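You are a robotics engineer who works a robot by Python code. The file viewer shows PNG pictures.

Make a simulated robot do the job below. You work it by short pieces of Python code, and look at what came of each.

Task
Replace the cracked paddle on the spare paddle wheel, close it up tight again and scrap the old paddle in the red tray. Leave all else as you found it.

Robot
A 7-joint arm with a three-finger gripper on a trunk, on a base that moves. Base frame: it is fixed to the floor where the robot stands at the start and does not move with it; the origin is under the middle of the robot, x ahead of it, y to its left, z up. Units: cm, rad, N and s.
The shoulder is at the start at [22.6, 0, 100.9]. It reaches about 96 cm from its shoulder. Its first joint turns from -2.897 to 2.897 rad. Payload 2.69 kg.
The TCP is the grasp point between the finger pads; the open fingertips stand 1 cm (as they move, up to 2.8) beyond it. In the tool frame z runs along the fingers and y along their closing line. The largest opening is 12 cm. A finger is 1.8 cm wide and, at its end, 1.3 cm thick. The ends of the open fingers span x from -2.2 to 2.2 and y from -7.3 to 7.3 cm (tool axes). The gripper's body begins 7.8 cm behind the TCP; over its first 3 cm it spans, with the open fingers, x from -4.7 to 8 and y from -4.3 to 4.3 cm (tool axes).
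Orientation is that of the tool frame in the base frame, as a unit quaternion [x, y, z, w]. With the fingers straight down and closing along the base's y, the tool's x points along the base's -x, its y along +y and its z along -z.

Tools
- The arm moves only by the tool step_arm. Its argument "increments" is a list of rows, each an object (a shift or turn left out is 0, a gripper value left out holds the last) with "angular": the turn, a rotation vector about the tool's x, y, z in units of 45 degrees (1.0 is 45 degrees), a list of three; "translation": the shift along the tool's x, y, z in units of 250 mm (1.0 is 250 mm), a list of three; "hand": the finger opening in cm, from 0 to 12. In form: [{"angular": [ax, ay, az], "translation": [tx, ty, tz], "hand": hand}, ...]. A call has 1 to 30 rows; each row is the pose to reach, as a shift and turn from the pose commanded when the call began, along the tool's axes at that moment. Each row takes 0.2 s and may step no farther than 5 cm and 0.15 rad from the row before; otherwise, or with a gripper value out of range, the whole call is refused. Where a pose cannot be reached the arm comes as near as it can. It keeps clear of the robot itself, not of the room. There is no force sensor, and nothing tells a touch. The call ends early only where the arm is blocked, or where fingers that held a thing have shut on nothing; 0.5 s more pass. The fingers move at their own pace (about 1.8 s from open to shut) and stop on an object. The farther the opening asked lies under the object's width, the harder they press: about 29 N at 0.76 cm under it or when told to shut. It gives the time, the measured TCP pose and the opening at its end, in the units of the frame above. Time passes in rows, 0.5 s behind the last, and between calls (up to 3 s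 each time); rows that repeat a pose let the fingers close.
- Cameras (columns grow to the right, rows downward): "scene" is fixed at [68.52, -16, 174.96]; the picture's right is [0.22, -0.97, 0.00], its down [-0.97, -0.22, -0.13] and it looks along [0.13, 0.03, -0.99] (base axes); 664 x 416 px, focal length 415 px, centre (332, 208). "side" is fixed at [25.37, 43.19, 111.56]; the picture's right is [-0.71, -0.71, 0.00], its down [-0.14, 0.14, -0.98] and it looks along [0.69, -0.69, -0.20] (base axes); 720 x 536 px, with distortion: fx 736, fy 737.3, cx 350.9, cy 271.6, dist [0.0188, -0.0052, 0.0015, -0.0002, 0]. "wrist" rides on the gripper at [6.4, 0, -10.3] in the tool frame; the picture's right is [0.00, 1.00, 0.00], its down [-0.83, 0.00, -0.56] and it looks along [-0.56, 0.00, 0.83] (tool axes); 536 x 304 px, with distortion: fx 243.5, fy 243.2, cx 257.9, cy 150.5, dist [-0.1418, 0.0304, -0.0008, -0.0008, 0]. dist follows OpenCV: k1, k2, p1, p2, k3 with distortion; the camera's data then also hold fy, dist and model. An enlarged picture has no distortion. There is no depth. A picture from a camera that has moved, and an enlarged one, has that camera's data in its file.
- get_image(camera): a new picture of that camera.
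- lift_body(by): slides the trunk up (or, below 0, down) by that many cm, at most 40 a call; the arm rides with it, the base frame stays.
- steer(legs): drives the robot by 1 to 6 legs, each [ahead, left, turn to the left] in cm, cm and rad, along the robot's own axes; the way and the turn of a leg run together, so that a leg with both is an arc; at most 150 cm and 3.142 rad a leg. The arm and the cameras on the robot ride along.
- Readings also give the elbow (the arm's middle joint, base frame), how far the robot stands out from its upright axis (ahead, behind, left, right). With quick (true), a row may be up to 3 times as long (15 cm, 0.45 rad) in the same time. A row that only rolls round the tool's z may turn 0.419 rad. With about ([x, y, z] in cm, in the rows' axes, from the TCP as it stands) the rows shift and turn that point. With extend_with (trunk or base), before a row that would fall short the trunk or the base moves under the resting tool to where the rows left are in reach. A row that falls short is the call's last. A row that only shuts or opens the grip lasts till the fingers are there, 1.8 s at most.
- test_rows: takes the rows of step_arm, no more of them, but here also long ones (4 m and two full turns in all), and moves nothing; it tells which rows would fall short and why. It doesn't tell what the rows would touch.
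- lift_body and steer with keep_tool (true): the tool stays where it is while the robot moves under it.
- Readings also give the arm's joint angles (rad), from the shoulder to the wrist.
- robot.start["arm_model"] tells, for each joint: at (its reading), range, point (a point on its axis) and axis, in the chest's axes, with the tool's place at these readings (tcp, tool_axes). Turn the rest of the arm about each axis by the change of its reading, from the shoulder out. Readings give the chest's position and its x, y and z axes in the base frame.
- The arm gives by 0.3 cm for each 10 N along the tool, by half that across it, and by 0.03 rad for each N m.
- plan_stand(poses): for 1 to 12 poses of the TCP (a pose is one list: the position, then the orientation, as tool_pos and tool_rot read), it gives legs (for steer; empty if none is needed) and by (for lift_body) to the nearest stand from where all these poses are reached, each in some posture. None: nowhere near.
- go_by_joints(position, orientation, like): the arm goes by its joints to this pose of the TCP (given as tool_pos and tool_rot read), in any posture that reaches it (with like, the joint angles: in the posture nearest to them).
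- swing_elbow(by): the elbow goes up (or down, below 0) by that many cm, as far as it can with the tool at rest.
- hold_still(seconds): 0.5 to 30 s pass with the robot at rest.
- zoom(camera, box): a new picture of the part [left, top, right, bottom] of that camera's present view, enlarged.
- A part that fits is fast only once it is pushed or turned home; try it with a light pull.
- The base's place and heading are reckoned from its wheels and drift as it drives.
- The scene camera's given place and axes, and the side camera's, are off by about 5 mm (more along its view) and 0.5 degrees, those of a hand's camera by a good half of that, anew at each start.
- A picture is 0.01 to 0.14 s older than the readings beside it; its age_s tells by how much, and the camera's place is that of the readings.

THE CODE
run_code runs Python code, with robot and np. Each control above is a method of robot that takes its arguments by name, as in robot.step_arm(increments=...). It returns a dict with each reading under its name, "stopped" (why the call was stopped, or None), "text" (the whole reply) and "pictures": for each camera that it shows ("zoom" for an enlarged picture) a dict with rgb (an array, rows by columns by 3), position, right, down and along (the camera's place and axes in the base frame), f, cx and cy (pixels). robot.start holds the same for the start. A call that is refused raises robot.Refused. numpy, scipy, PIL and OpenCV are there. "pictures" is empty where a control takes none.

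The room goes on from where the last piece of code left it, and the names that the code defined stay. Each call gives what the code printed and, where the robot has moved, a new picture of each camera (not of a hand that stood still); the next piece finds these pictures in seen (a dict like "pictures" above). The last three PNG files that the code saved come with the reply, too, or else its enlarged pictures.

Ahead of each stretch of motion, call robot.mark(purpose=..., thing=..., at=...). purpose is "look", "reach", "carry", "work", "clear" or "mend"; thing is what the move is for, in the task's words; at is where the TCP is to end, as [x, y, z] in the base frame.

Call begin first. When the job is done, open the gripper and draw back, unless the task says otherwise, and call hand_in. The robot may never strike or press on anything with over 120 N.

Request:
begin()

```text
The code runs in /workdir/runs/start0.
t: 0.0
tool_pos: [57.25, 1.02, 107.96]
tool_rot: [0.0, 1.0, -0.001, 0.001]
gripper_width: 11.97
joint angles: [1.129, 2.028, -0.979, 1.95, -0.897, 1.876, -2.072]
elbow: [38.55, -26.97, 118.98]
trunk travel left (down, up): [-58.6, 2.7]
robot x, y, heading: [0.11, -0.21, -0.001]
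stands out: [62.2, 30.6, 30.6, 34.1]
chest position: [12.63, -0.11, 100.89]
chest axes: [[1.0, 0.0, 0.0], [0.0, 1.0, 0.0], [0.0, 0.0, 1.0]]
at 0 s; pictures: scene, wrist, side
```

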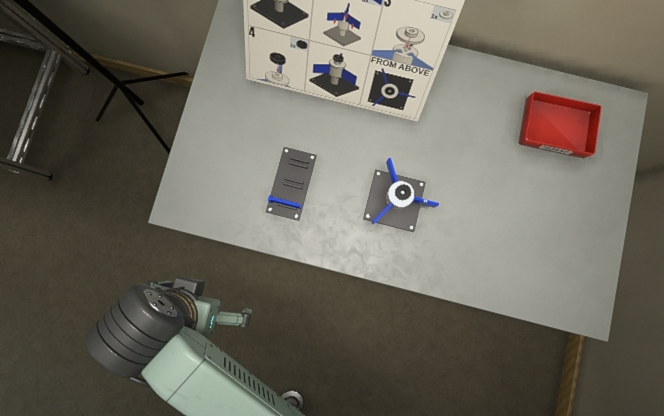

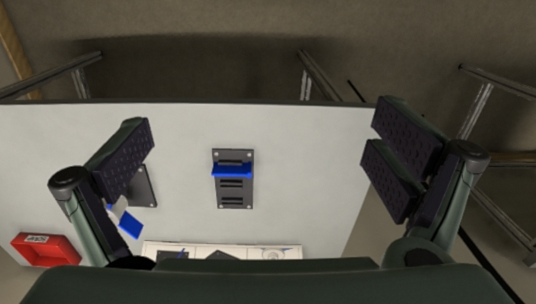

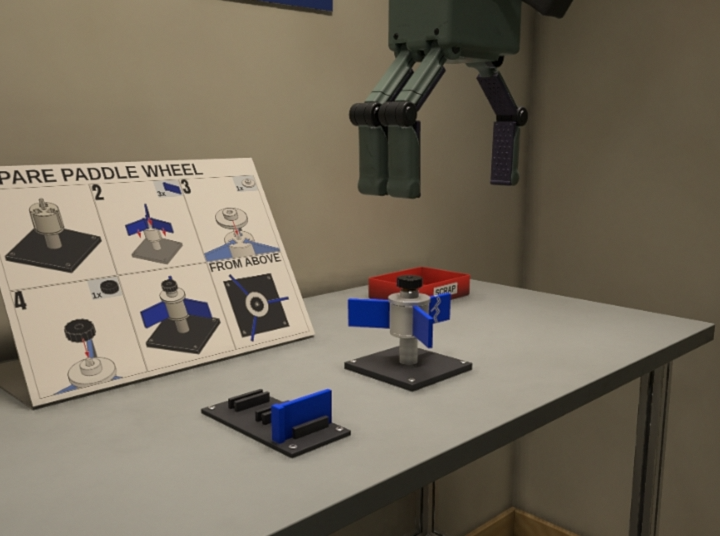

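```python
from PIL import Image
import json
print(robot.start.keys())
print(robot.start['arm_model'])
def save(p,name):
    Image.fromarray(p['rgb'].astype(np.uint8)).save(name)
Z={}
def zm(cam,box,name):
    r=robot.zoom(camera=cam,box=box); p=r['pictures']['zoom']; Z[name]=p; save(p,name+'.png'); 
    print(name,p['rgb'].shape,{k:v for k,v in p.items() if k!='rgb'}); return p
zm('side',[0,150,170,290],'s1');zm('side',[140,150,310,290],'s2');zm('side',[0,265,180,410],'s3')
```

```text
dict_keys(['stopped', 'text', 't', 'tool_pos', 'tool_rot', 'gripper_width', 'joint angles', 'elbow', 'trunk travel left (down, up)', 'robot x, y, heading', 'stands out', 'chest position', 'chest axes', 'pictures', 'arm_model'])
{'at': [1.12993, 2.02755, -0.97948, 1.95023, -0.89692, 1.87658, -2.07188], 'range': [[-2.86234, 2.86234], [-1.15192, 2.16421], [-2.56563, 2.56563], [0.03491, 2.56563], [-2.86234, 2.86234], [-2.00713, 2.00713], [-3.00197, 3.00197]], 'point': [[10.0, 0.0, 10.0], [10.0, 0.0, 0.0], [14.14, -8.77, 4.76], [26.07, -27.19, 17.64], [33.44, -19.46, 23.21], [44.66, 1.01, 30.59], [44.66, 1.01, 23.59]], 'axis': [[0.0, 0.0, -1.0], [-0.9044, -0.4267, 0.0], [0.383, -0.8117, 0.441], [-0.6604, 0.0932, 0.7451], [0.4581, 0.8363, 0.3014], [-0.8771, 0.4804, 0.0], [0.0001, 0.0003, -1.0]], 'slides': [False, False, False, False, False, False, False], 'tcp': [44.66, 1.02, 7.05], 'tool_axes': [[-1.0, -0.0001, -0.0001], [-0.0001, 1.0, 0.0003], [0.0001, 0.0003, -1.0]]}
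s1 (540, 720, 3) {'position': array([ 25.37,  43.19, 111.56]), 'right': array([-0.7071, -0.7071,  0.    ]), 'down': array([-0.138 ,  0.1379, -0.9808]), 'along': array([ 0.6936, -0.6935, -0.1951]), 'f': 2848.1, 'cx': 1385.5, 'cy': 469.3, 'age_s': 0.06}
s2 (540, 720, 3) {'position': array([ 25.37,  43.19, 111.56]), 'right': array([-0.7071, -0.7071,  0.    ]), 'down': array([-0.138 ,  0.1379, -0.9808]), 'along': array([ 0.6936, -0.6935, -0.1951]), 'f': 2844.7, 'cx': 845.7, 'cy': 469.1, 'age_s': 0.06}
s3 (540, 720, 3) {'position': array([ 25.37,  43.19, 111.56]), 'right': array([-0.7071, -0.7071,  0.    ]), 'down': array([-0.138 ,  0.1379, -0.9808]), 'along': array([ 0.6936, -0.6935, -0.1951]), 'f': 2750.1, 'cx': 1331.2, 'cy': 25.3, 'age_s': 0.06}
at 0 s; pictures: s1.png, s2.png, s3.png
```

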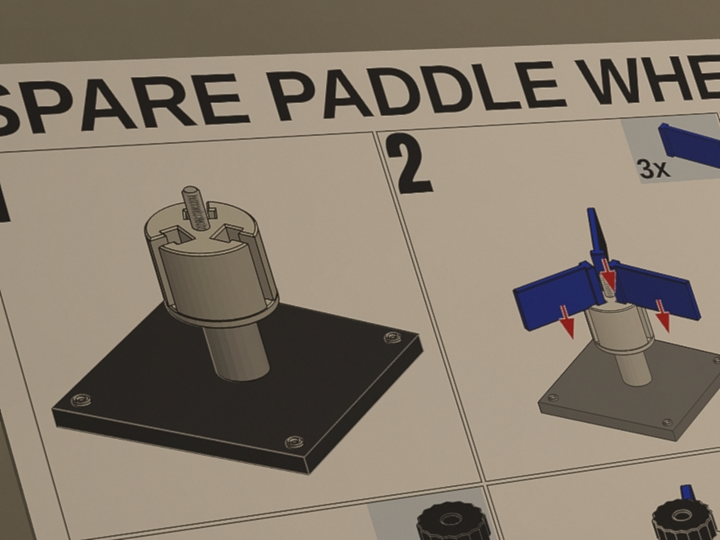

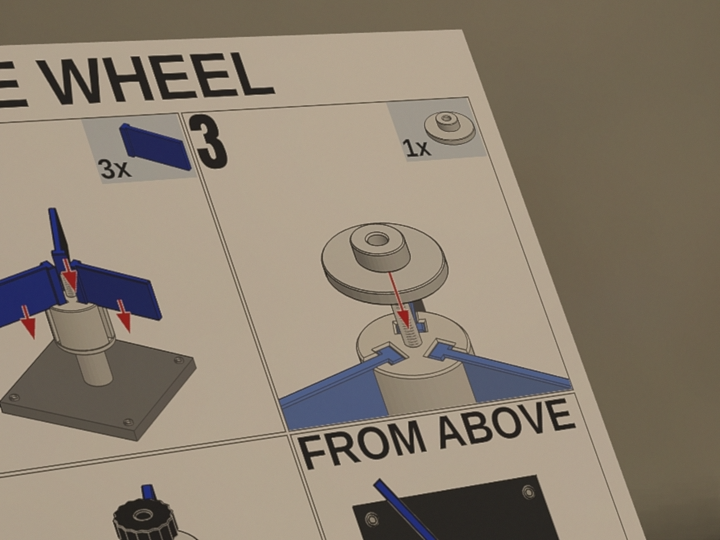

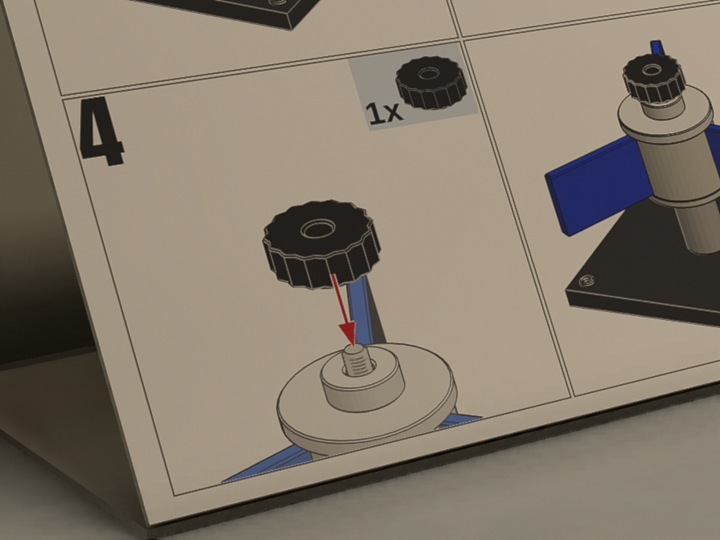

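```python
zm('side',[335,265,485,395],'s4');zm('side',[195,370,360,465],'s5');zm('scene',[350,150,450,235],'c1')
```

```text
s4 (540, 720, 3) {'position': array([ 25.37,  43.19, 111.56]), 'right': array([-0.7071, -0.7071,  0.    ]), 'down': array([-0.138 ,  0.1379, -0.9808]), 'along': array([ 0.6936, -0.6935, -0.1951]), 'f': 3064.7, 'cx': 114.1, 'cy': 27.5, 'age_s': 0.06}
s5 (540, 720, 3) {'position': array([ 25.37,  43.19, 111.56]), 'right': array([-0.7071, -0.7071,  0.    ]), 'down': array([-0.138 ,  0.1379, -0.9808]), 'along': array([ 0.6936, -0.6935, -0.1951]), 'f': 3216.5, 'cx': 680.0, 'cy': -365.2, 'age_s': 0.06}
c1 (416, 664, 3) {'position': array([ 68.52, -16.  , 174.96]), 'right': array([ 0.2232, -0.9748,  0.    ]), 'down': array([-0.9661, -0.2212, -0.133 ]), 'along': array([ 0.1297,  0.0297, -0.9911]), 'f': 2032.5, 'cx': -0.8, 'cy': 283.9, 'age_s': 0.063}
at 0 s; pictures: s4.png, s5.png, c1.png
```

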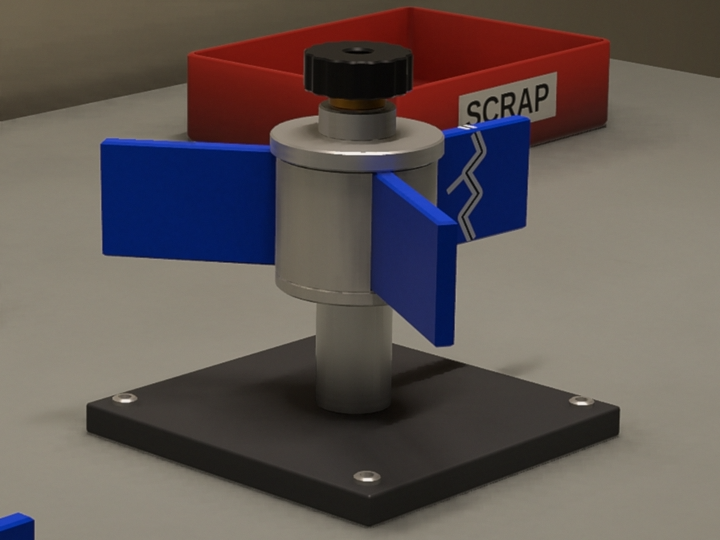

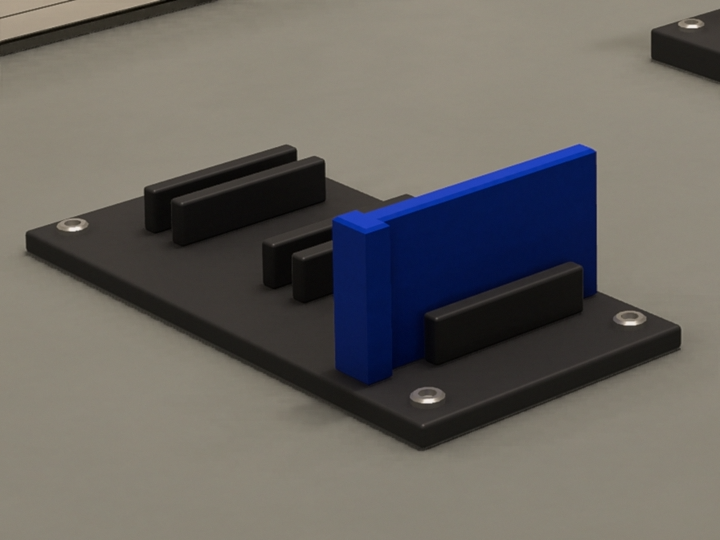

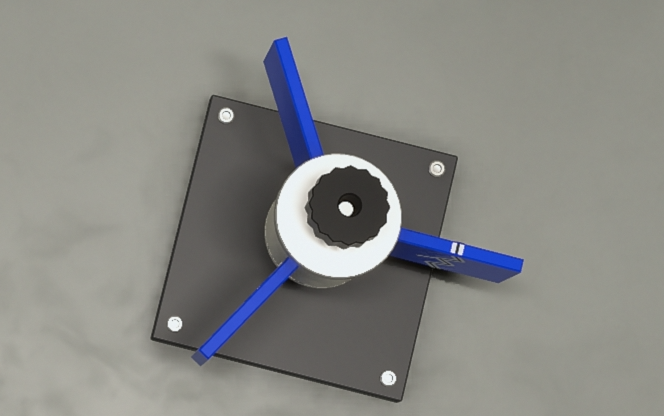

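```python
zm('scene',[240,140,340,225],'c2');zm('scene',[500,80,620,170],'c3');zm('side',[140,245,320,375],'s6')
```

```text
c2 (416, 664, 3) {'position': array([ 68.52, -16.  , 174.96]), 'right': array([ 0.2232, -0.9748,  0.    ]), 'down': array([-0.9661, -0.2212, -0.133 ]), 'along': array([ 0.1297,  0.0297, -0.9911]), 'f': 2032.5, 'cx': 537.6, 'cy': 332.8, 'age_s': 0.063}
c3 (416, 664, 3) {'position': array([ 68.52, -16.  , 174.96]), 'right': array([ 0.2232, -0.9748,  0.    ]), 'down': array([-0.9661, -0.2212, -0.133 ]), 'along': array([ 0.1297,  0.0297, -0.9911]), 'f': 1919.6, 'cx': -721.9, 'cy': 591.6, 'age_s': 0.063}
s6 (540, 720, 3) {'position': array([ 25.37,  43.19, 111.56]), 'right': array([-0.7071, -0.7071,  0.    ]), 'down': array([-0.138 ,  0.1379, -0.9808]), 'along': array([ 0.6936, -0.6935, -0.1951]), 'f': 2949.3, 'cx': 843.5, 'cy': 116.7, 'age_s': 0.06}
at 0 s; pictures: c2.png, c3.png, s6.png
```

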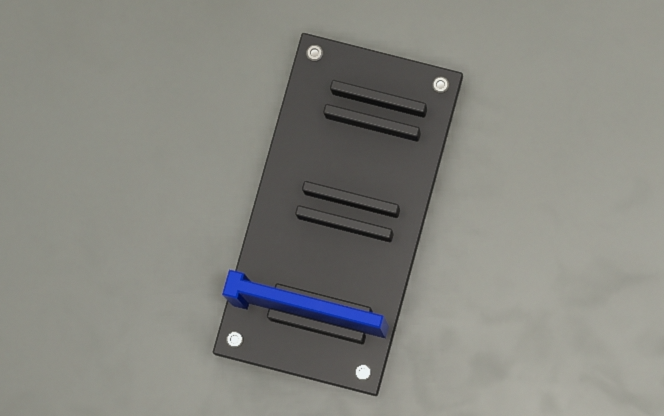

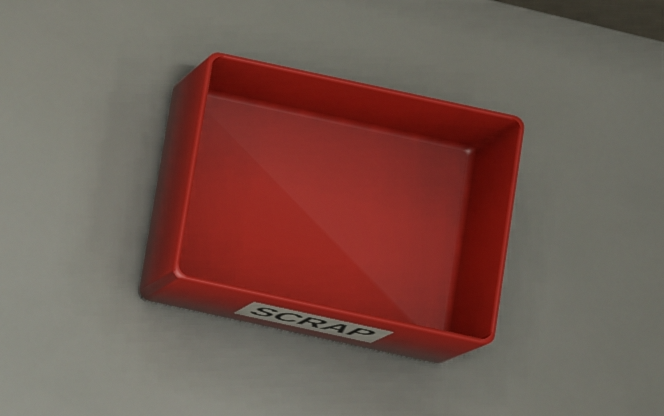

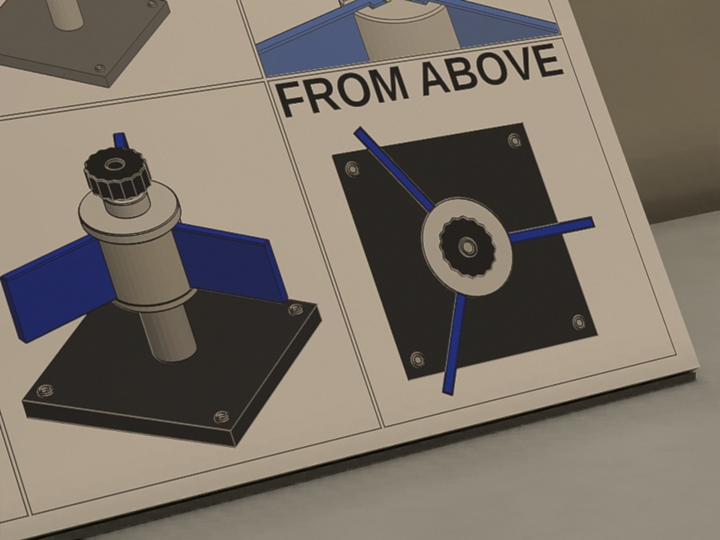

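```python
def ray(p,u,v):
    d=np.array(p['along'])+np.array(p['right'])*(u-p['cx'])/p['f']+np.array(p['down'])*(v-p['cy'])/p.get('fy',p['f'])
    return np.array(p['position'],float),d/np.linalg.norm(d)
def tri(*obs):
    A=np.zeros((3,3));b=np.zeros(3);R=[]
    for p,u,v in obs:
        if isinstance(p,str):p=Z[p]
        o,d=ray(p,u,v);M=np.eye(3)-np.outer(d,d);A+=M;b+=M@o;R.append((o,M))
    x=np.linalg.solve(A,b)
    return x.round(2),[round(float(np.linalg.norm(M@(x-o))),2) for o,M in R]
def onz(p,u,v,z):
    if isinstance(p,str):p=Z[p]
    o,d=ray(p,u,v);return (o+d*(z-o[2])/d[2])
def proj(p,X):
    if isinstance(p,str):p=Z[p]
    d=np.array(X,float)-p['position'];z=d@p['along']
    return np.array([p['cx']+p['f']*(d@p['right'])/z,p['cy']+p.get('fy',p['f'])*(d@p['down'])/z]).T
print('bolts')
print(tri(('s4',124,398),('c1',226,115)))
print(tri(('s4',367,476),('c1',175,324)))
print(tri(('s4',581,400),('c1',388.5,378)))
print('rack bolts')
print(tri(('s5',72,224),('c2',314.5,52)))
print(tri(('s5',427,395),('c2',234.5,339)))
print(tri(('s5',629,317),('c2',363,372)))
print('nut top',tri(('s4',358,51),('c1',349.5,205)))
print('tips',tri(('s4',104,141),('c1',281,39)),tri(('s4',447,222),('c1',203,352)),tri(('s4',526,117),('c1',523,265)))
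print('spare',tri(('s5',589,148),('c2',381,322)),tri(('s5',352,220),('c2',226,281)))
zm('side',[380,268,440,313],'s7');zm('scene',[380,175,425,211],'c4');zm('scene',[260,188,310,216],'c5')
```

```text
bolts
(array([ 90.67, -22.04,  81.37]), [0.36, 0.36])
(array([ 80.46, -21.78,  81.41]), [0.37, 0.37])
(array([ 80.24, -31.88,  81.41]), [0.33, 0.33])
rack bolts
(array([91.25, -0.2 , 81.03]), [0.45, 0.45])
(array([77.03,  0.17, 81.07]), [0.48, 0.48])
(array([76.87, -5.99, 81.08]), [0.44, 0.44])
nut top (array([ 85.47, -27.04,  92.52]), [0.32, 0.32])
tips (array([ 92.65, -23.16,  89.15]), [0.33, 0.33]) (array([ 78.52, -22.74,  89.22]), [0.4, 0.4]) (array([ 85.25, -35.24,  89.14]), [0.35, 0.35])
spare (array([78.92, -6.64, 84.57]), [0.45, 0.45]) (array([79.15,  0.51, 84.71]), [0.5, 0.5])
s7 (540, 720, 3) {'position': array([ 25.37,  43.19, 111.56]), 'right': array([-0.7071, -0.7071,  0.    ]), 'down': array([-0.138 ,  0.1379, -0.9808]), 'along': array([ 0.6936, -0.6935, -0.1951]), 'f': 8839.6, 'cx': -349.7, 'cy': 43.9, 'age_s': 0.06}
c4 (416, 664, 3) {'position': array([ 68.52, -16.  , 174.96]), 'right': array([ 0.2232, -0.9748,  0.    ]), 'down': array([-0.9661, -0.2212, -0.133 ]), 'along': array([ 0.1297,  0.0297, -0.9911]), 'f': 4799.1, 'cx': -482.7, 'cy': 381.3, 'age_s': 0.063}
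c5 (416, 664, 3) {'position': array([ 68.52, -16.  , 174.96]), 'right': array([ 0.2232, -0.9748,  0.    ]), 'down': array([-0.9661, -0.2212, -0.133 ]), 'along': array([ 0.1297,  0.0297, -0.9911]), 'f': 5515.2, 'cx': 956.2, 'cy': 287.7, 'age_s': 0.063}
at 0 s; pictures: s7.png, c4.png, c5.png
```

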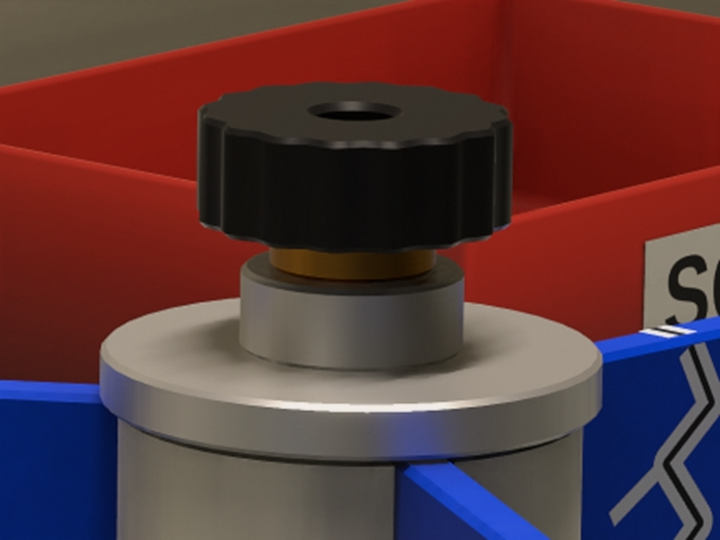

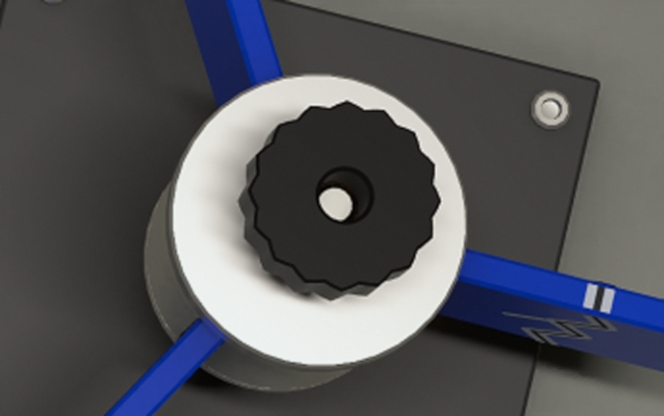

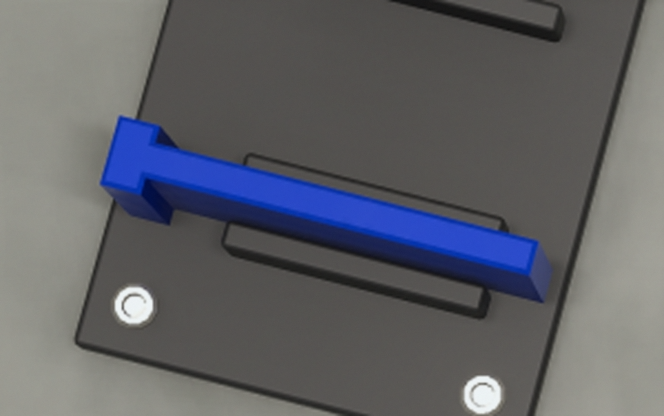

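```python
from scipy.spatial.transform import Rotation as Rot
S=robot.start['pictures']
print({k:{a:b for a,b in v.items() if a!='rgb'} for k,v in S.items()})
for n,(u,v) in dict(tl=(149,222),tr=(608,340),br=(647,93),sheetL=(246,79),sheetR=(418,122)).items(): print(n,onz(S['scene'],u,v,80.2).round(1))
print('tray',tri(('s4',189,55),('c3',214,54)),tri(('s4',409,8),('c3',523,120)),tri(('s4',609,40),('c3',492,343)))
print(onz('c3',162,276,84))
def quat(yaw):
    # yaw: direction of tool x in the base frame
    x=np.array([np.cos(yaw),np.sin(yaw),0]);z=np.array([0,0,-1.]);y=np.cross(z,x)
    return Rot.from_matrix(np.c_[x,y,z]).as_quat()
P=[[85.5,-27,92],[85.5,-27,100],[79,-3.5,83],[79,-3.5,96],[102,-56,84],[102,-56,96],[85,-13,81]]
print(robot.plan_stand(poses=[list(p)+list(quat(np.pi/2)) for p in P])['text'])
zm('side',[330,60,550,225],'g0');zm('wrist',[180,135,290,220],'w0');zm('scene',[60,230,400,416],'c6')
```

```text
{'scene': {'position': array([ 68.52, -16.  , 174.96]), 'right': array([ 0.2232, -0.9748,  0.    ]), 'down': array([-0.9661, -0.2212, -0.133 ]), 'along': array([ 0.1297,  0.0297, -0.9911]), 'f': 415.3, 'cx': 332.0, 'cy': 208.0, 'age_s': 0.063}, 'wrist': {'position': array([ 50.82,   1.06, 118.35]), 'right': array([-4.2e-03,  1.0e+00, -5.0e-04]), 'down': array([0.8306, 0.0038, 0.557 ]), 'along': array([ 0.557 ,  0.0018, -0.8306]), 'f': 243.5, 'cx': 257.9, 'cy': 150.5, 'fy': 243.2, 'dist': array([-0.1418,  0.0304, -0.0008, -0.0008,  0.    ]), 'model': 'radial', 'age_s': 0.029}, 'side': {'position': array([ 25.37,  43.19, 111.56]), 'right': array([-0.7071, -0.7071,  0.    ]), 'down': array([-0.138 ,  0.1379, -0.9808]), 'along': array([ 0.6936, -0.6935, -0.1951]), 'f': 736.0, 'cx': 350.9, 'cy': 271.6, 'fy': 737.3, 'dist': array([ 0.0188, -0.0052,  0.0015, -0.0002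,  0.    ]), 'model': 'radial', 'age_s': 0.06}}
tl [68.4 27.  80.2]
tr [ 65.9 -79.1  80.2]
br [124.8 -80.4  80.2]
sheetL [106.8  14.   80.2]
sheetR [105.5 -28.4  80.2]
tray (array([116.91, -52.72,  83.99]), [0.21, 0.21]) (array([117.  , -68.11,  83.98]), [0.13, 0.13]) (array([105.37, -68.15,  84.08]), [0.12, 0.12])
[105.24345871 -51.923787    84.        ]
legs: [[30.0, -30.0, 0.0]]
by: 0.0
g0 (540, 720, 3) {'position': array([ 25.37,  43.19, 111.56]), 'right': array([-0.7071, -0.7071,  0.    ]), 'down': array([-0.138 ,  0.1379, -0.9808]), 'along': array([ 0.6936, -0.6935, -0.1951]), 'f': 2410.8, 'cx': 68.4, 'cy': 691.9, 'age_s': 0.06}
w0 (306, 536, 3) {'position': array([ 50.82,   1.06, 118.35]), 'right': array([-4.2e-03,  1.0e+00, -5.0e-04]), 'down': array([0.8306, 0.0038, 0.557 ]), 'along': array([ 0.557 ,  0.0018, -0.8306]), 'f': 854.8, 'cx': 350.9, 'cy': 55.3, 'age_s': 0.029}
c6 (416, 664, 3) {'position': array([ 68.52, -16.  , 174.96]), 'right': array([ 0.2232, -0.9748,  0.    ]), 'down': array([-0.9661, -0.2212, -0.133 ]), 'along': array([ 0.1297,  0.0297, -0.9911]), 'f': 811.1, 'cx': 531.2, 'cy': 9.8, 'age_s': 0.063}
at 0 s; pictures: scene, wrist, side, g0.png, w0.png, c6.png
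```

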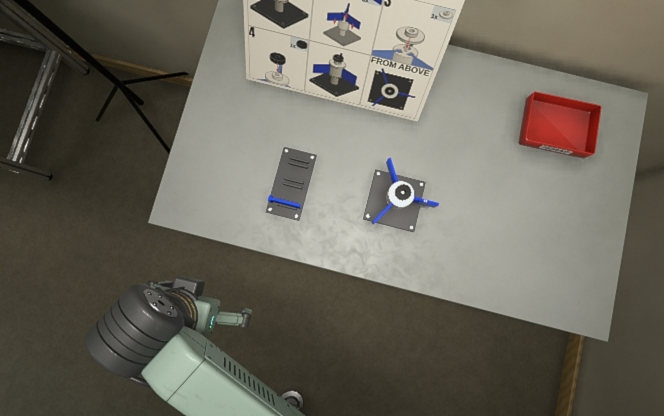

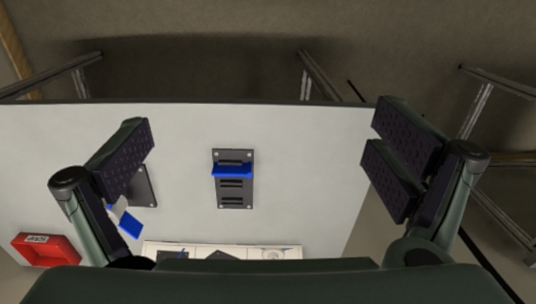

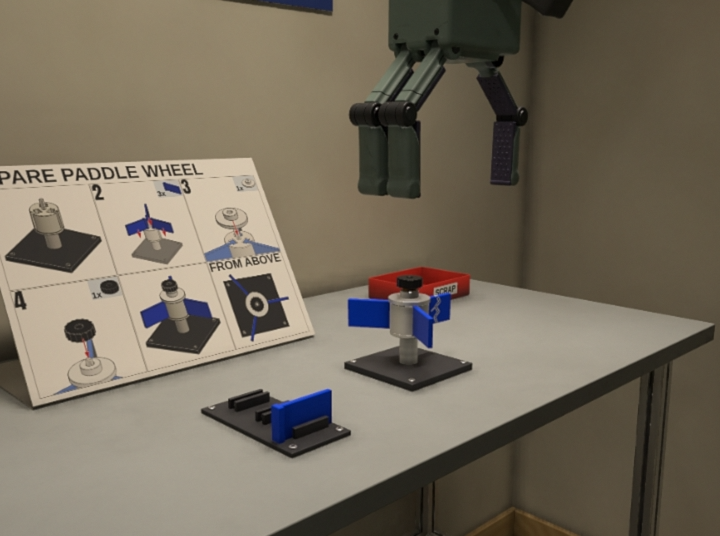

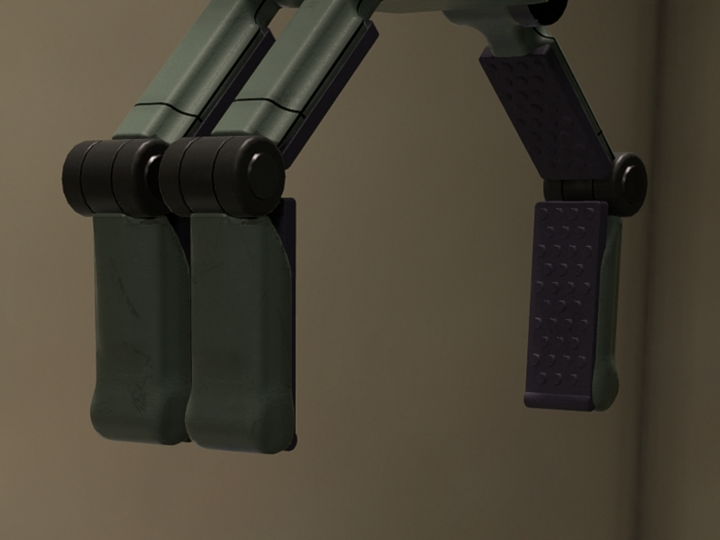

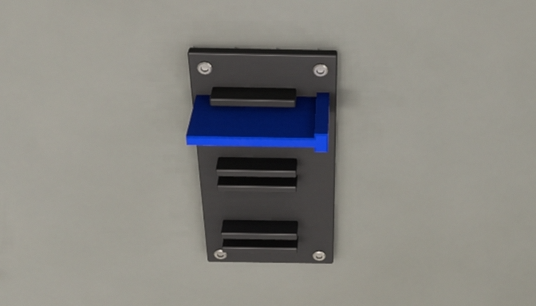

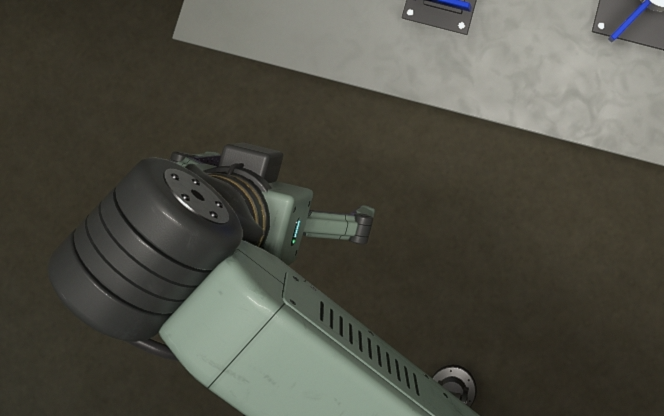

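```python
robot.mark(purpose='reach',thing='thumb nut of the paddle wheel',at=[85.5,-27.0,93.8])
r=robot.steer(legs=[[30,-28,0]])
print(r['text']); last=r
```

```text
t: 3.1
tool_pos: [85.87, -26.93, 108.0]
tool_rot: [-0.001, 1.0, -0.001, 0.001]
gripper_width: 11.97
joint angles: [1.129, 2.028, -0.979, 1.95, -0.897, 1.876, -2.072]
elbow: [67.71, -55.07, 118.63]
trunk travel left (down, up): [-58.6, 2.7]
robot x, y, heading: [29.11, -27.95, -0.0]
stands out: [62.2, 30.6, 30.6, 34.1]
chest position: [41.27, -27.98, 100.94]
chest axes: [[1.0, 0.002, -0.0002], [-0.002, 1.0, 0.0], [0.0002, 0.0, 1.0]]
at 3 s; pictures: scene, wrist, side
```

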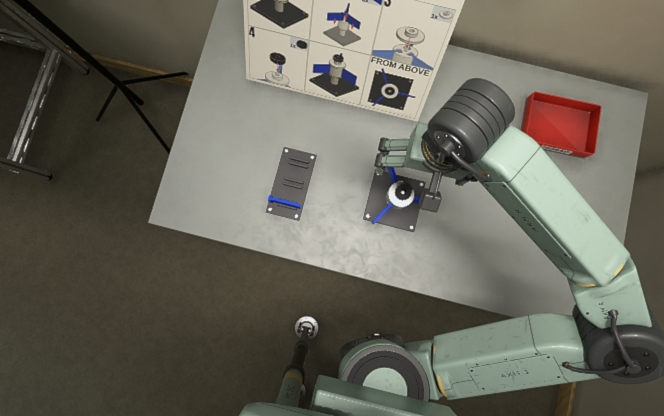

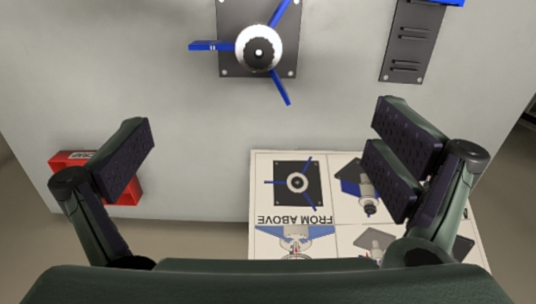

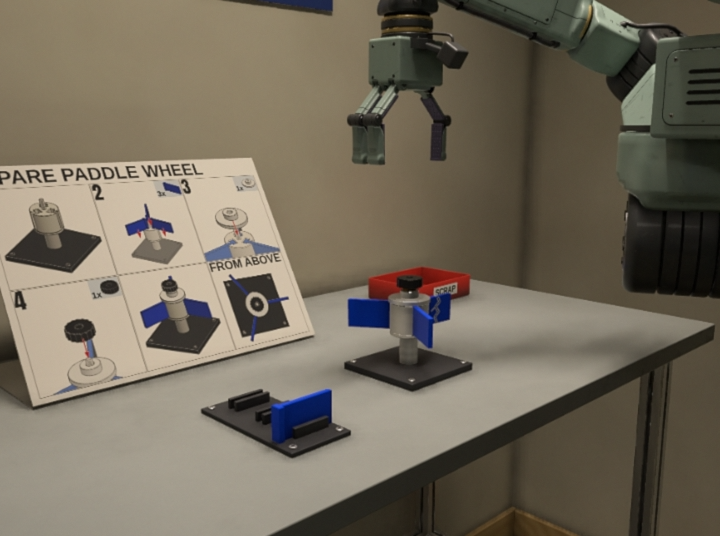

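```python
POSE={}
def zm(cam,box,name,verbose=False):
    r=robot.zoom(camera=cam,box=[float(b) for b in box]); p=r['pictures']['zoom']; Z[name]=p; save(p,name+'.png'); p['cam']=cam
    POSE[name]=(np.array(last['tool_pos']),np.array(last['tool_rot']),np.array(last['joint angles']))
    if verbose: print(name,p['rgb'].shape,{k:v for k,v in p.items() if k!='rgb'}, r['text'])
    return p
zm('wrist',[175,0,345,110],'w1',True);zm('wrist',[340,0,500,100],'w2');zm('side',[335,75,465,175],'g1')
```

```text
w1 (306, 536, 3) {'position': array([ 79.46, -26.84, 118.37]), 'right': array([-5.8e-03,  1.0e+00,  1.0e-04]), 'down': array([0.8322, 0.0048, 0.5545]), 'along': array([ 0.5544,  0.0032, -0.8322]), 'f': 612.4, 'cx': 261.4, 'cy': 408.4, 'age_s': 0.032, 'cam': 'wrist'} 2.51 times; it has an f, cx and cy of its own
at 3 s; pictures: w1.png, w2.png, g1.png
```

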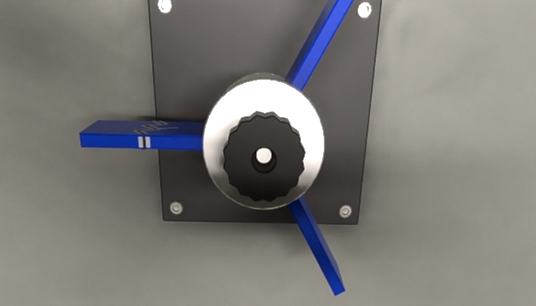

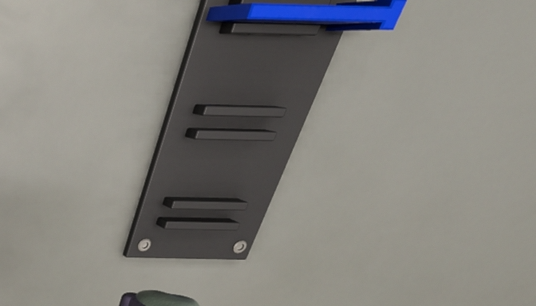

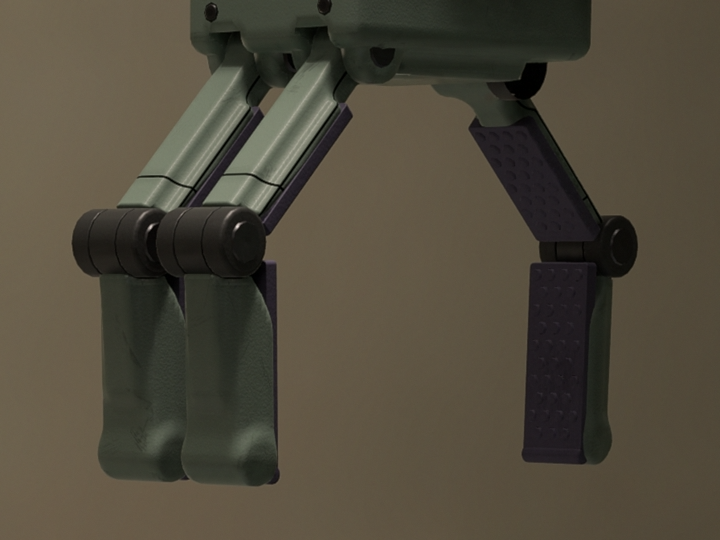

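```python
print(onz('w1',264.5,160,92.5),[onz('w1',u,v,81.4).round(2) for u,v in [(165,5),(364.5,10),(176.5,208),(346,211.5)]])
print([onz('w2',u,v,81.05).round(2) for u,v in [(145,245),(240,247)]])
print([onz('w0',u,v,81.05).round(2) for u,v in [(204.5,68.5),(320.5,71),(220.5,255),(319,256)]])
AM=robot.start['arm_model']
def fk(q):
    T=np.eye(4)
    for i in range(7):
        a=np.array(AM['axis'][i]);a=a/np.linalg.norm(a);p=np.array(AM['point'][i]);R=Rot.from_rotvec(a*(q[i]-AM['at'][i])).as_matrix()
        M=np.eye(4);M[:3,:3]=R;M[:3,3]=p-R@p;T=T@M
    E=np.eye(4);E[:3,:3]=np.array(AM['tool_axes']).T;E[:3,3]=AM['tcp']
    return T@E
print(fk(last['joint angles'])[:3,3]+last['chest position'])
def Ryaw(yaw): return Rot.from_quat(quat(yaw))
for n,X in dict(a=[0.9,-6,1],b=[-0.9,-6,1],c=[2.2,6,1]).items():
    W=np.array(last['tool_pos'])+Rot.from_quat(last['tool_rot']).apply(X)
    W0=np.array(robot.start['tool_pos'])+Rot.from_quat(robot.start['tool_rot']).apply(X)
    print(n,proj('g1',W),proj('g0',W0))
r=robot.get_image(camera='wrist');print(r['text'],r.keys())
print(robot.test_rows(increments=[{'angular':[0,0,3.1],'translation':[0,0,0.2]},{'angular':[0,0,6.2],'translation':[0,0,0.4]}]))
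```

```text
[ 84.76598194 -26.68545537  92.5       ] [array([ 79.68, -31.7 ,  81.4 ]), array([ 79.83, -21.62,  81.4 ]), array([ 89.78, -31.84,  81.4 ]), array([ 89.92, -21.73,  81.4 ])]
[array([90.1 , -6.19, 81.05]), array([90.19, -0.12, 81.05])]
[array([76.71, -6.63, 81.05]), array([76.85, -0.47, 81.05]), array([90.85, -6.92, 81.05]), array([90.91, -0.79, 81.05])]
[ 85.93788621 -26.9093086  108.01462697]
a [583.67959219 464.02099157] [593.62708868 414.62788051]
b [524.56716306 461.34996892] [528.34296338 410.04545228]
c [285.85919965 486.19770301] [305.94658108 456.04095106]
taken dict_keys(['stopped', 'text', 'taken', 'pictures'])
{'stopped': None, 'text': 'every row is in reach', 'every row is in reach': '', 'pictures': {}}
at 3 s; pictures: scene, wrist, side
```

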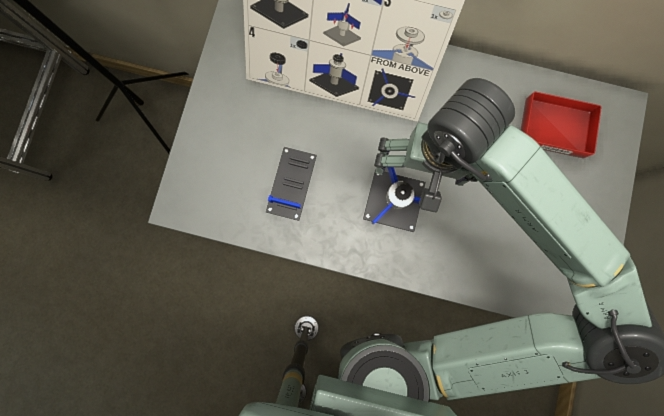

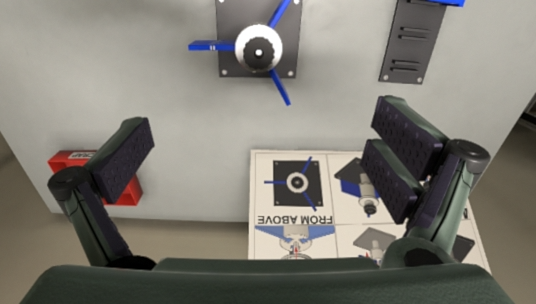

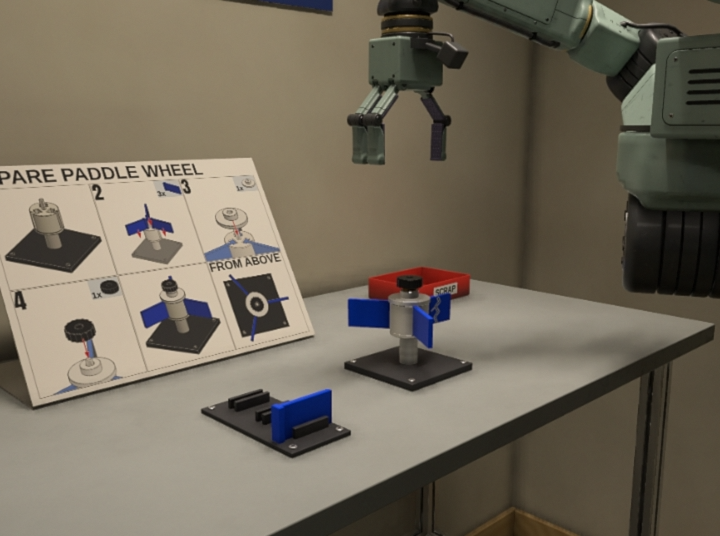

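```python
cmd={'p':np.array([85.90,-26.92,108.0]),'yaw':np.pi+0.001,'hand':12.0}
LOG=[]
def rows_from(path):
    R0=Ryaw(cmd['yaw']);rows=[]
    for p,yaw,h in path:
        t=R0.inv().apply(np.array(p)-cmd['p'])/25.0
        rows.append({'angular':[0.,0.,float(-(yaw-cmd['yaw'])/(np.pi/4))],'translation':[float(v) for v in t],'hand':float(h)})
    return rows
def yaw_of(r,near):
    x=Rot.from_quat(r['tool_rot']).apply([1,0,0]);y=np.arctan2(x[1],x[0]);return near+((y-near+np.pi)%(2*np.pi)-np.pi)
def run(path,**kw):
    global last
    assert len(path)<=30,len(path)
    r=robot.step_arm(increments=rows_from(path),**kw);last=r
    cmd.update(p=np.array(path[-1][0],float),yaw=path[-1][1],hand=path[-1][2])
    LOG.append((dict(cmd),{k:v for k,v in r.items() if k!='pictures'}))
    zt=Rot.from_quat(r['tool_rot']).apply([0,0,1])
    print('t',r['t'],'stopped',r['stopped'],'| pos',r['tool_pos'],'err',(np.array(r['tool_pos'])-cmd['p']).round(2),'yaw %.3f (cmd %.3f)'%(yaw_of(r,cmd['yaw']),cmd['yaw']),'tilt',zt[:2].round(3),'w',r['gripper_width'],'\n  q',r['joint angles'],'chest',r['chest position'])
    if r['stopped']: print(r['text'])
    return r
def ease(s): return 0.5*s+0.5*(3*s*s-2*s**3)
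def seg(a,b,n=None,v=4.0,w=0.40,e=ease,hand_first=True):
    pa,ya,ha=a;pb,yb,hb=b;pa=np.array(pa,float);pb=np.array(pb,float)
    if n is None: n=max(1,int(np.ceil(1.25*max(np.linalg.norm(pb-pa)/v,abs(yb-ya)/w))))
    return [(pa+(pb-pa)*e(i/n),ya+(yb-ya)*e(i/n),hb if hand_first else ha+(hb-ha)*i/n) for i in range(1,n+1)]
def cur(): return (cmd['p'].copy(),cmd['yaw'],cmd['hand'])
robot.mark(purpose='reach',thing='thumb nut of the paddle wheel',at=[84.8,-26.7,94.0])
path=seg(cur(),([84.85,-26.7,97.5],-1.70,5.5));print(len(path))
try: run(path)
except robot.Refused as e: print('refused',e)
```

```text
16
refused row 1 steps farther than a row can; nothing moved
at 3 s; pictures: scene, wrist, side
```

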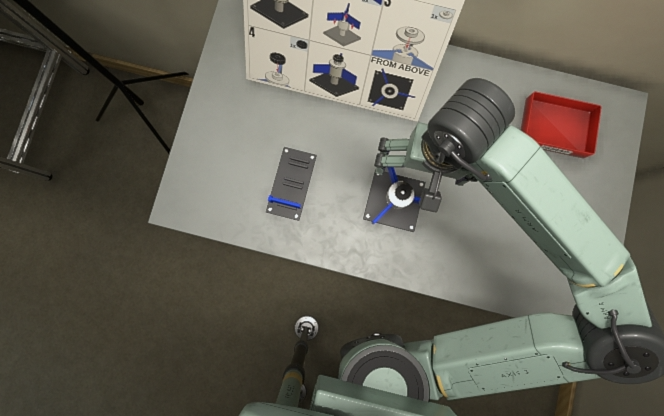

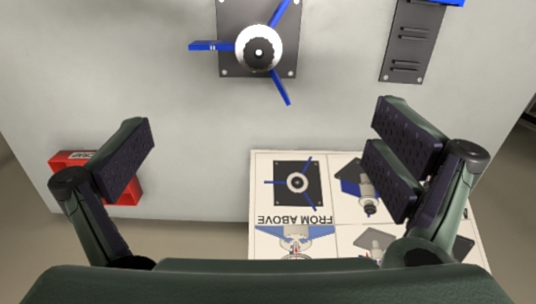

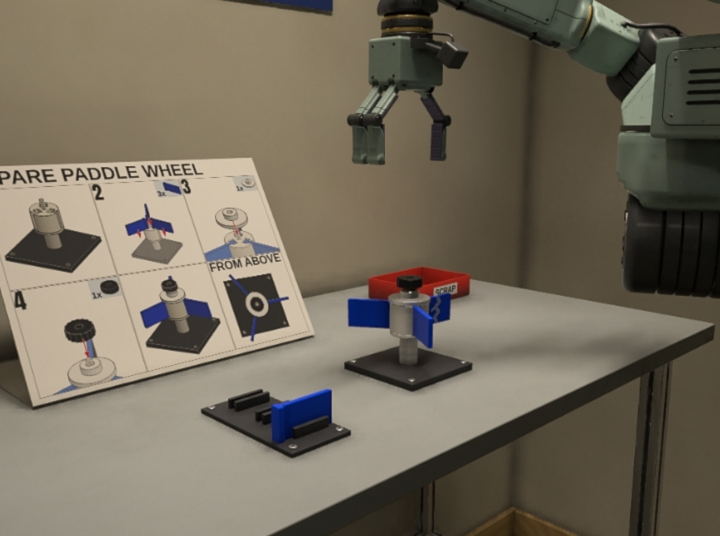

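```python
r=run(path,quick=True)
zm('wrist',[130,0,400,200],'w3');zm('side',[360,215,460,315],'g2');zm('wrist',[200,60,320,150],'w4')
```

```text
t 6.8 stopped None | pos [84.86, -26.67, 97.37] err [ 0.01  0.03 -0.13] yaw -1.701 (cmd -1.700) tilt [-0.002 -0.004] w 5.52 
  q [1.216, 2.009, -1.164, 2.19, -0.984, 1.618, 2.782] chest [41.13, -27.97, 100.81]
at 7 s; pictures: scene, wrist, side, w3.png, g2.png, w4.png
```

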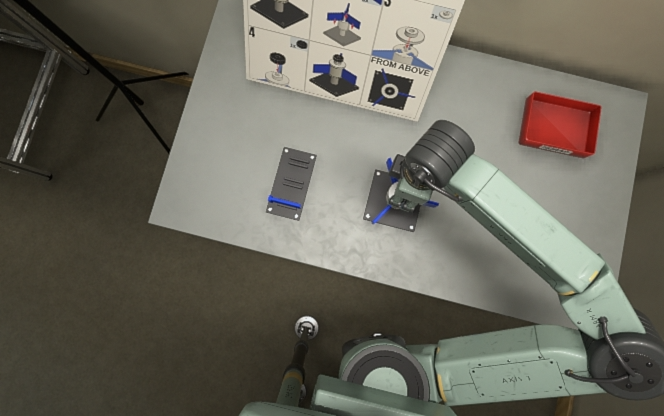

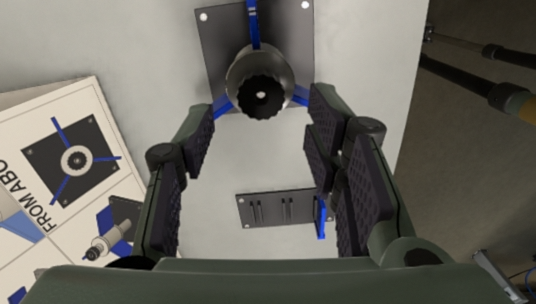

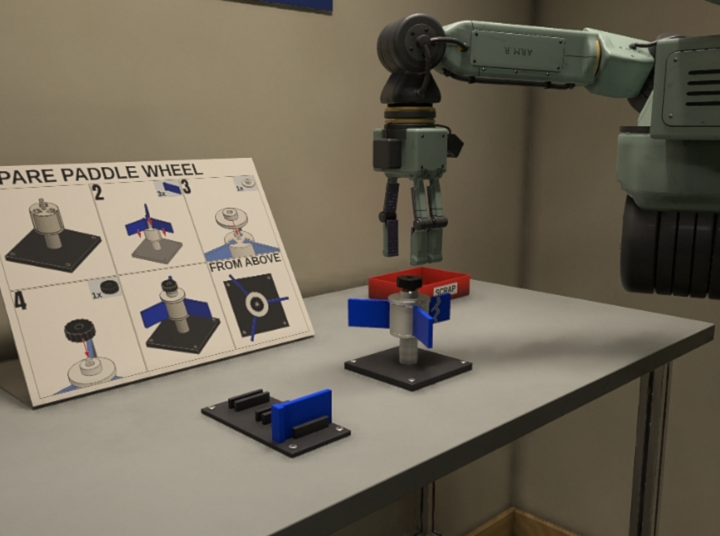

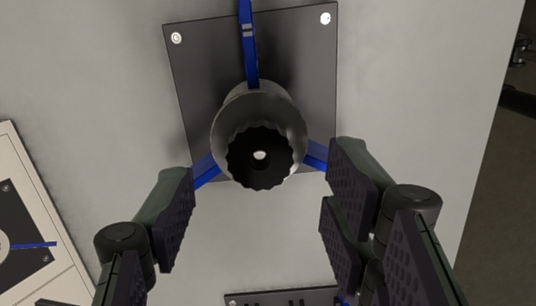

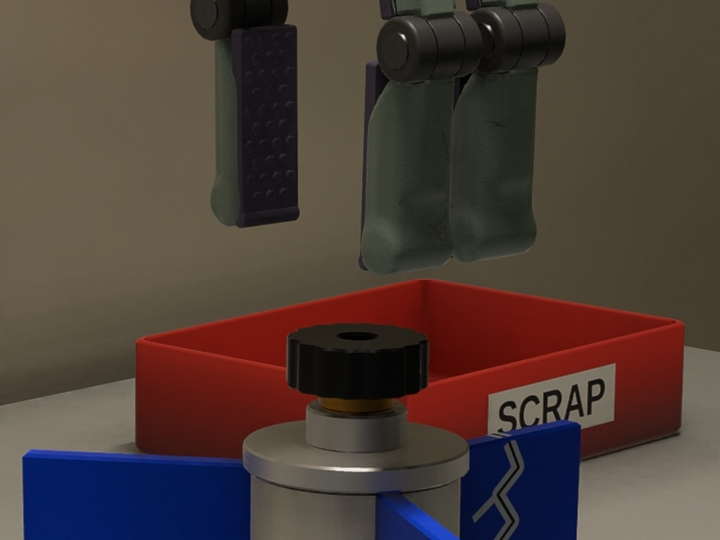

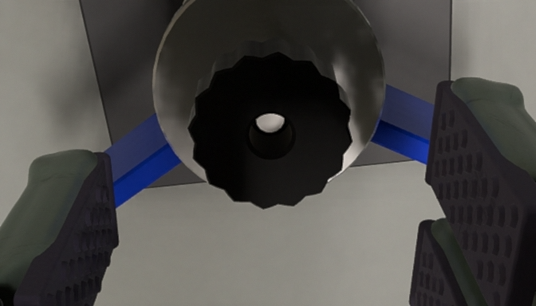

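```python
zm('wrist',[228,180,338,243],'w5');zm('wrist',[185,0,325,80],'w6');zm('side',[375,195,455,270],'g3')
print(tri(('w1',264.5,160),('w4',271.5,137)),tri(('w1',165,5),('w3',325.5,18.5)),tri(('w1',176.5,208),('w3',176,38)))
print(fk(last['joint angles'])[:3,3]+[41.2,-27.98,100.88], fk(last['joint angles'])[:3,2])
def toolproj(n,X):
    p,q,_=POSE[n];return proj(n,p+Rot.from_quat(q).apply(X)).round(1)
for X in [[.9,-2.76,2.7],[-.9,-2.76,2.7],[2.2,2.76,2.7],[.4,2.76,2.7],[-.4,2.76,2.7],[-2.2,2.76,2.7]]: print(X,toolproj('w4',X),toolproj('g2',X),toolproj('g3',X))
for n in ['w1','w4']:
    p,q,_=POSE[n];R=Rot.from_quat(q);print(R.inv().apply(Z[n]['position']-p),R.inv().apply([Z[n]['right'],Z[n]['down'],Z[n]['along']]).round(4))
```

```text
(array([ 84.68, -26.74,  92.26]), [0.15, 0.15]) (array([ 79.6 , -31.75,  81.61]), [0.11, 0.11]) (array([ 89.7 , -31.9 ,  81.23]), [0.12, 0.12])
[ 84.85513457 -26.66624228  97.4697649 ] [-4.55728990e-04 -1.69954636e-03 -9.99998502e-01]
[0.9, -2.76, 2.7] [ 97.7 148.3] [305.5 230.4] [251.3 450.6]
[-0.9, -2.76, 2.7] [108.1 239.5] [248.5 238.8] [175.2 461.9]
[2.2, 2.76, 2.7] [425.   75.7] [505.5 257.2] [517.8 486.4]
[0.4, 2.76, 2.7] [412.9 176.6] [448.6 266.3] [442.  498.5]
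[-0.4, 2.76, 2.7] [408. 217.] [422.9 270.4] [407.7 504. ]
[-2.2, 2.76, 2.7] [398.1 299.5] [364.  279.8] [329.2 516.6]
[  6.38907498   0.0820461  -10.38297112] [[ 0.0038  1.     -0.0021]
 [-0.8333  0.002  -0.5528]
 [-0.5527  0.0038  0.8333]]
[  6.37236094   0.04104483 -10.41250841] [[ 5.4000e-03  1.0001e+00  9.0000e-04]
 [-8.3080e-01  5.0000e-03 -5.5660e-01]
 [-5.5650e-01  2.3000e-03  8.3080e-01]]
at 7 s; pictures: w5.png, w6.png, g3.png
```

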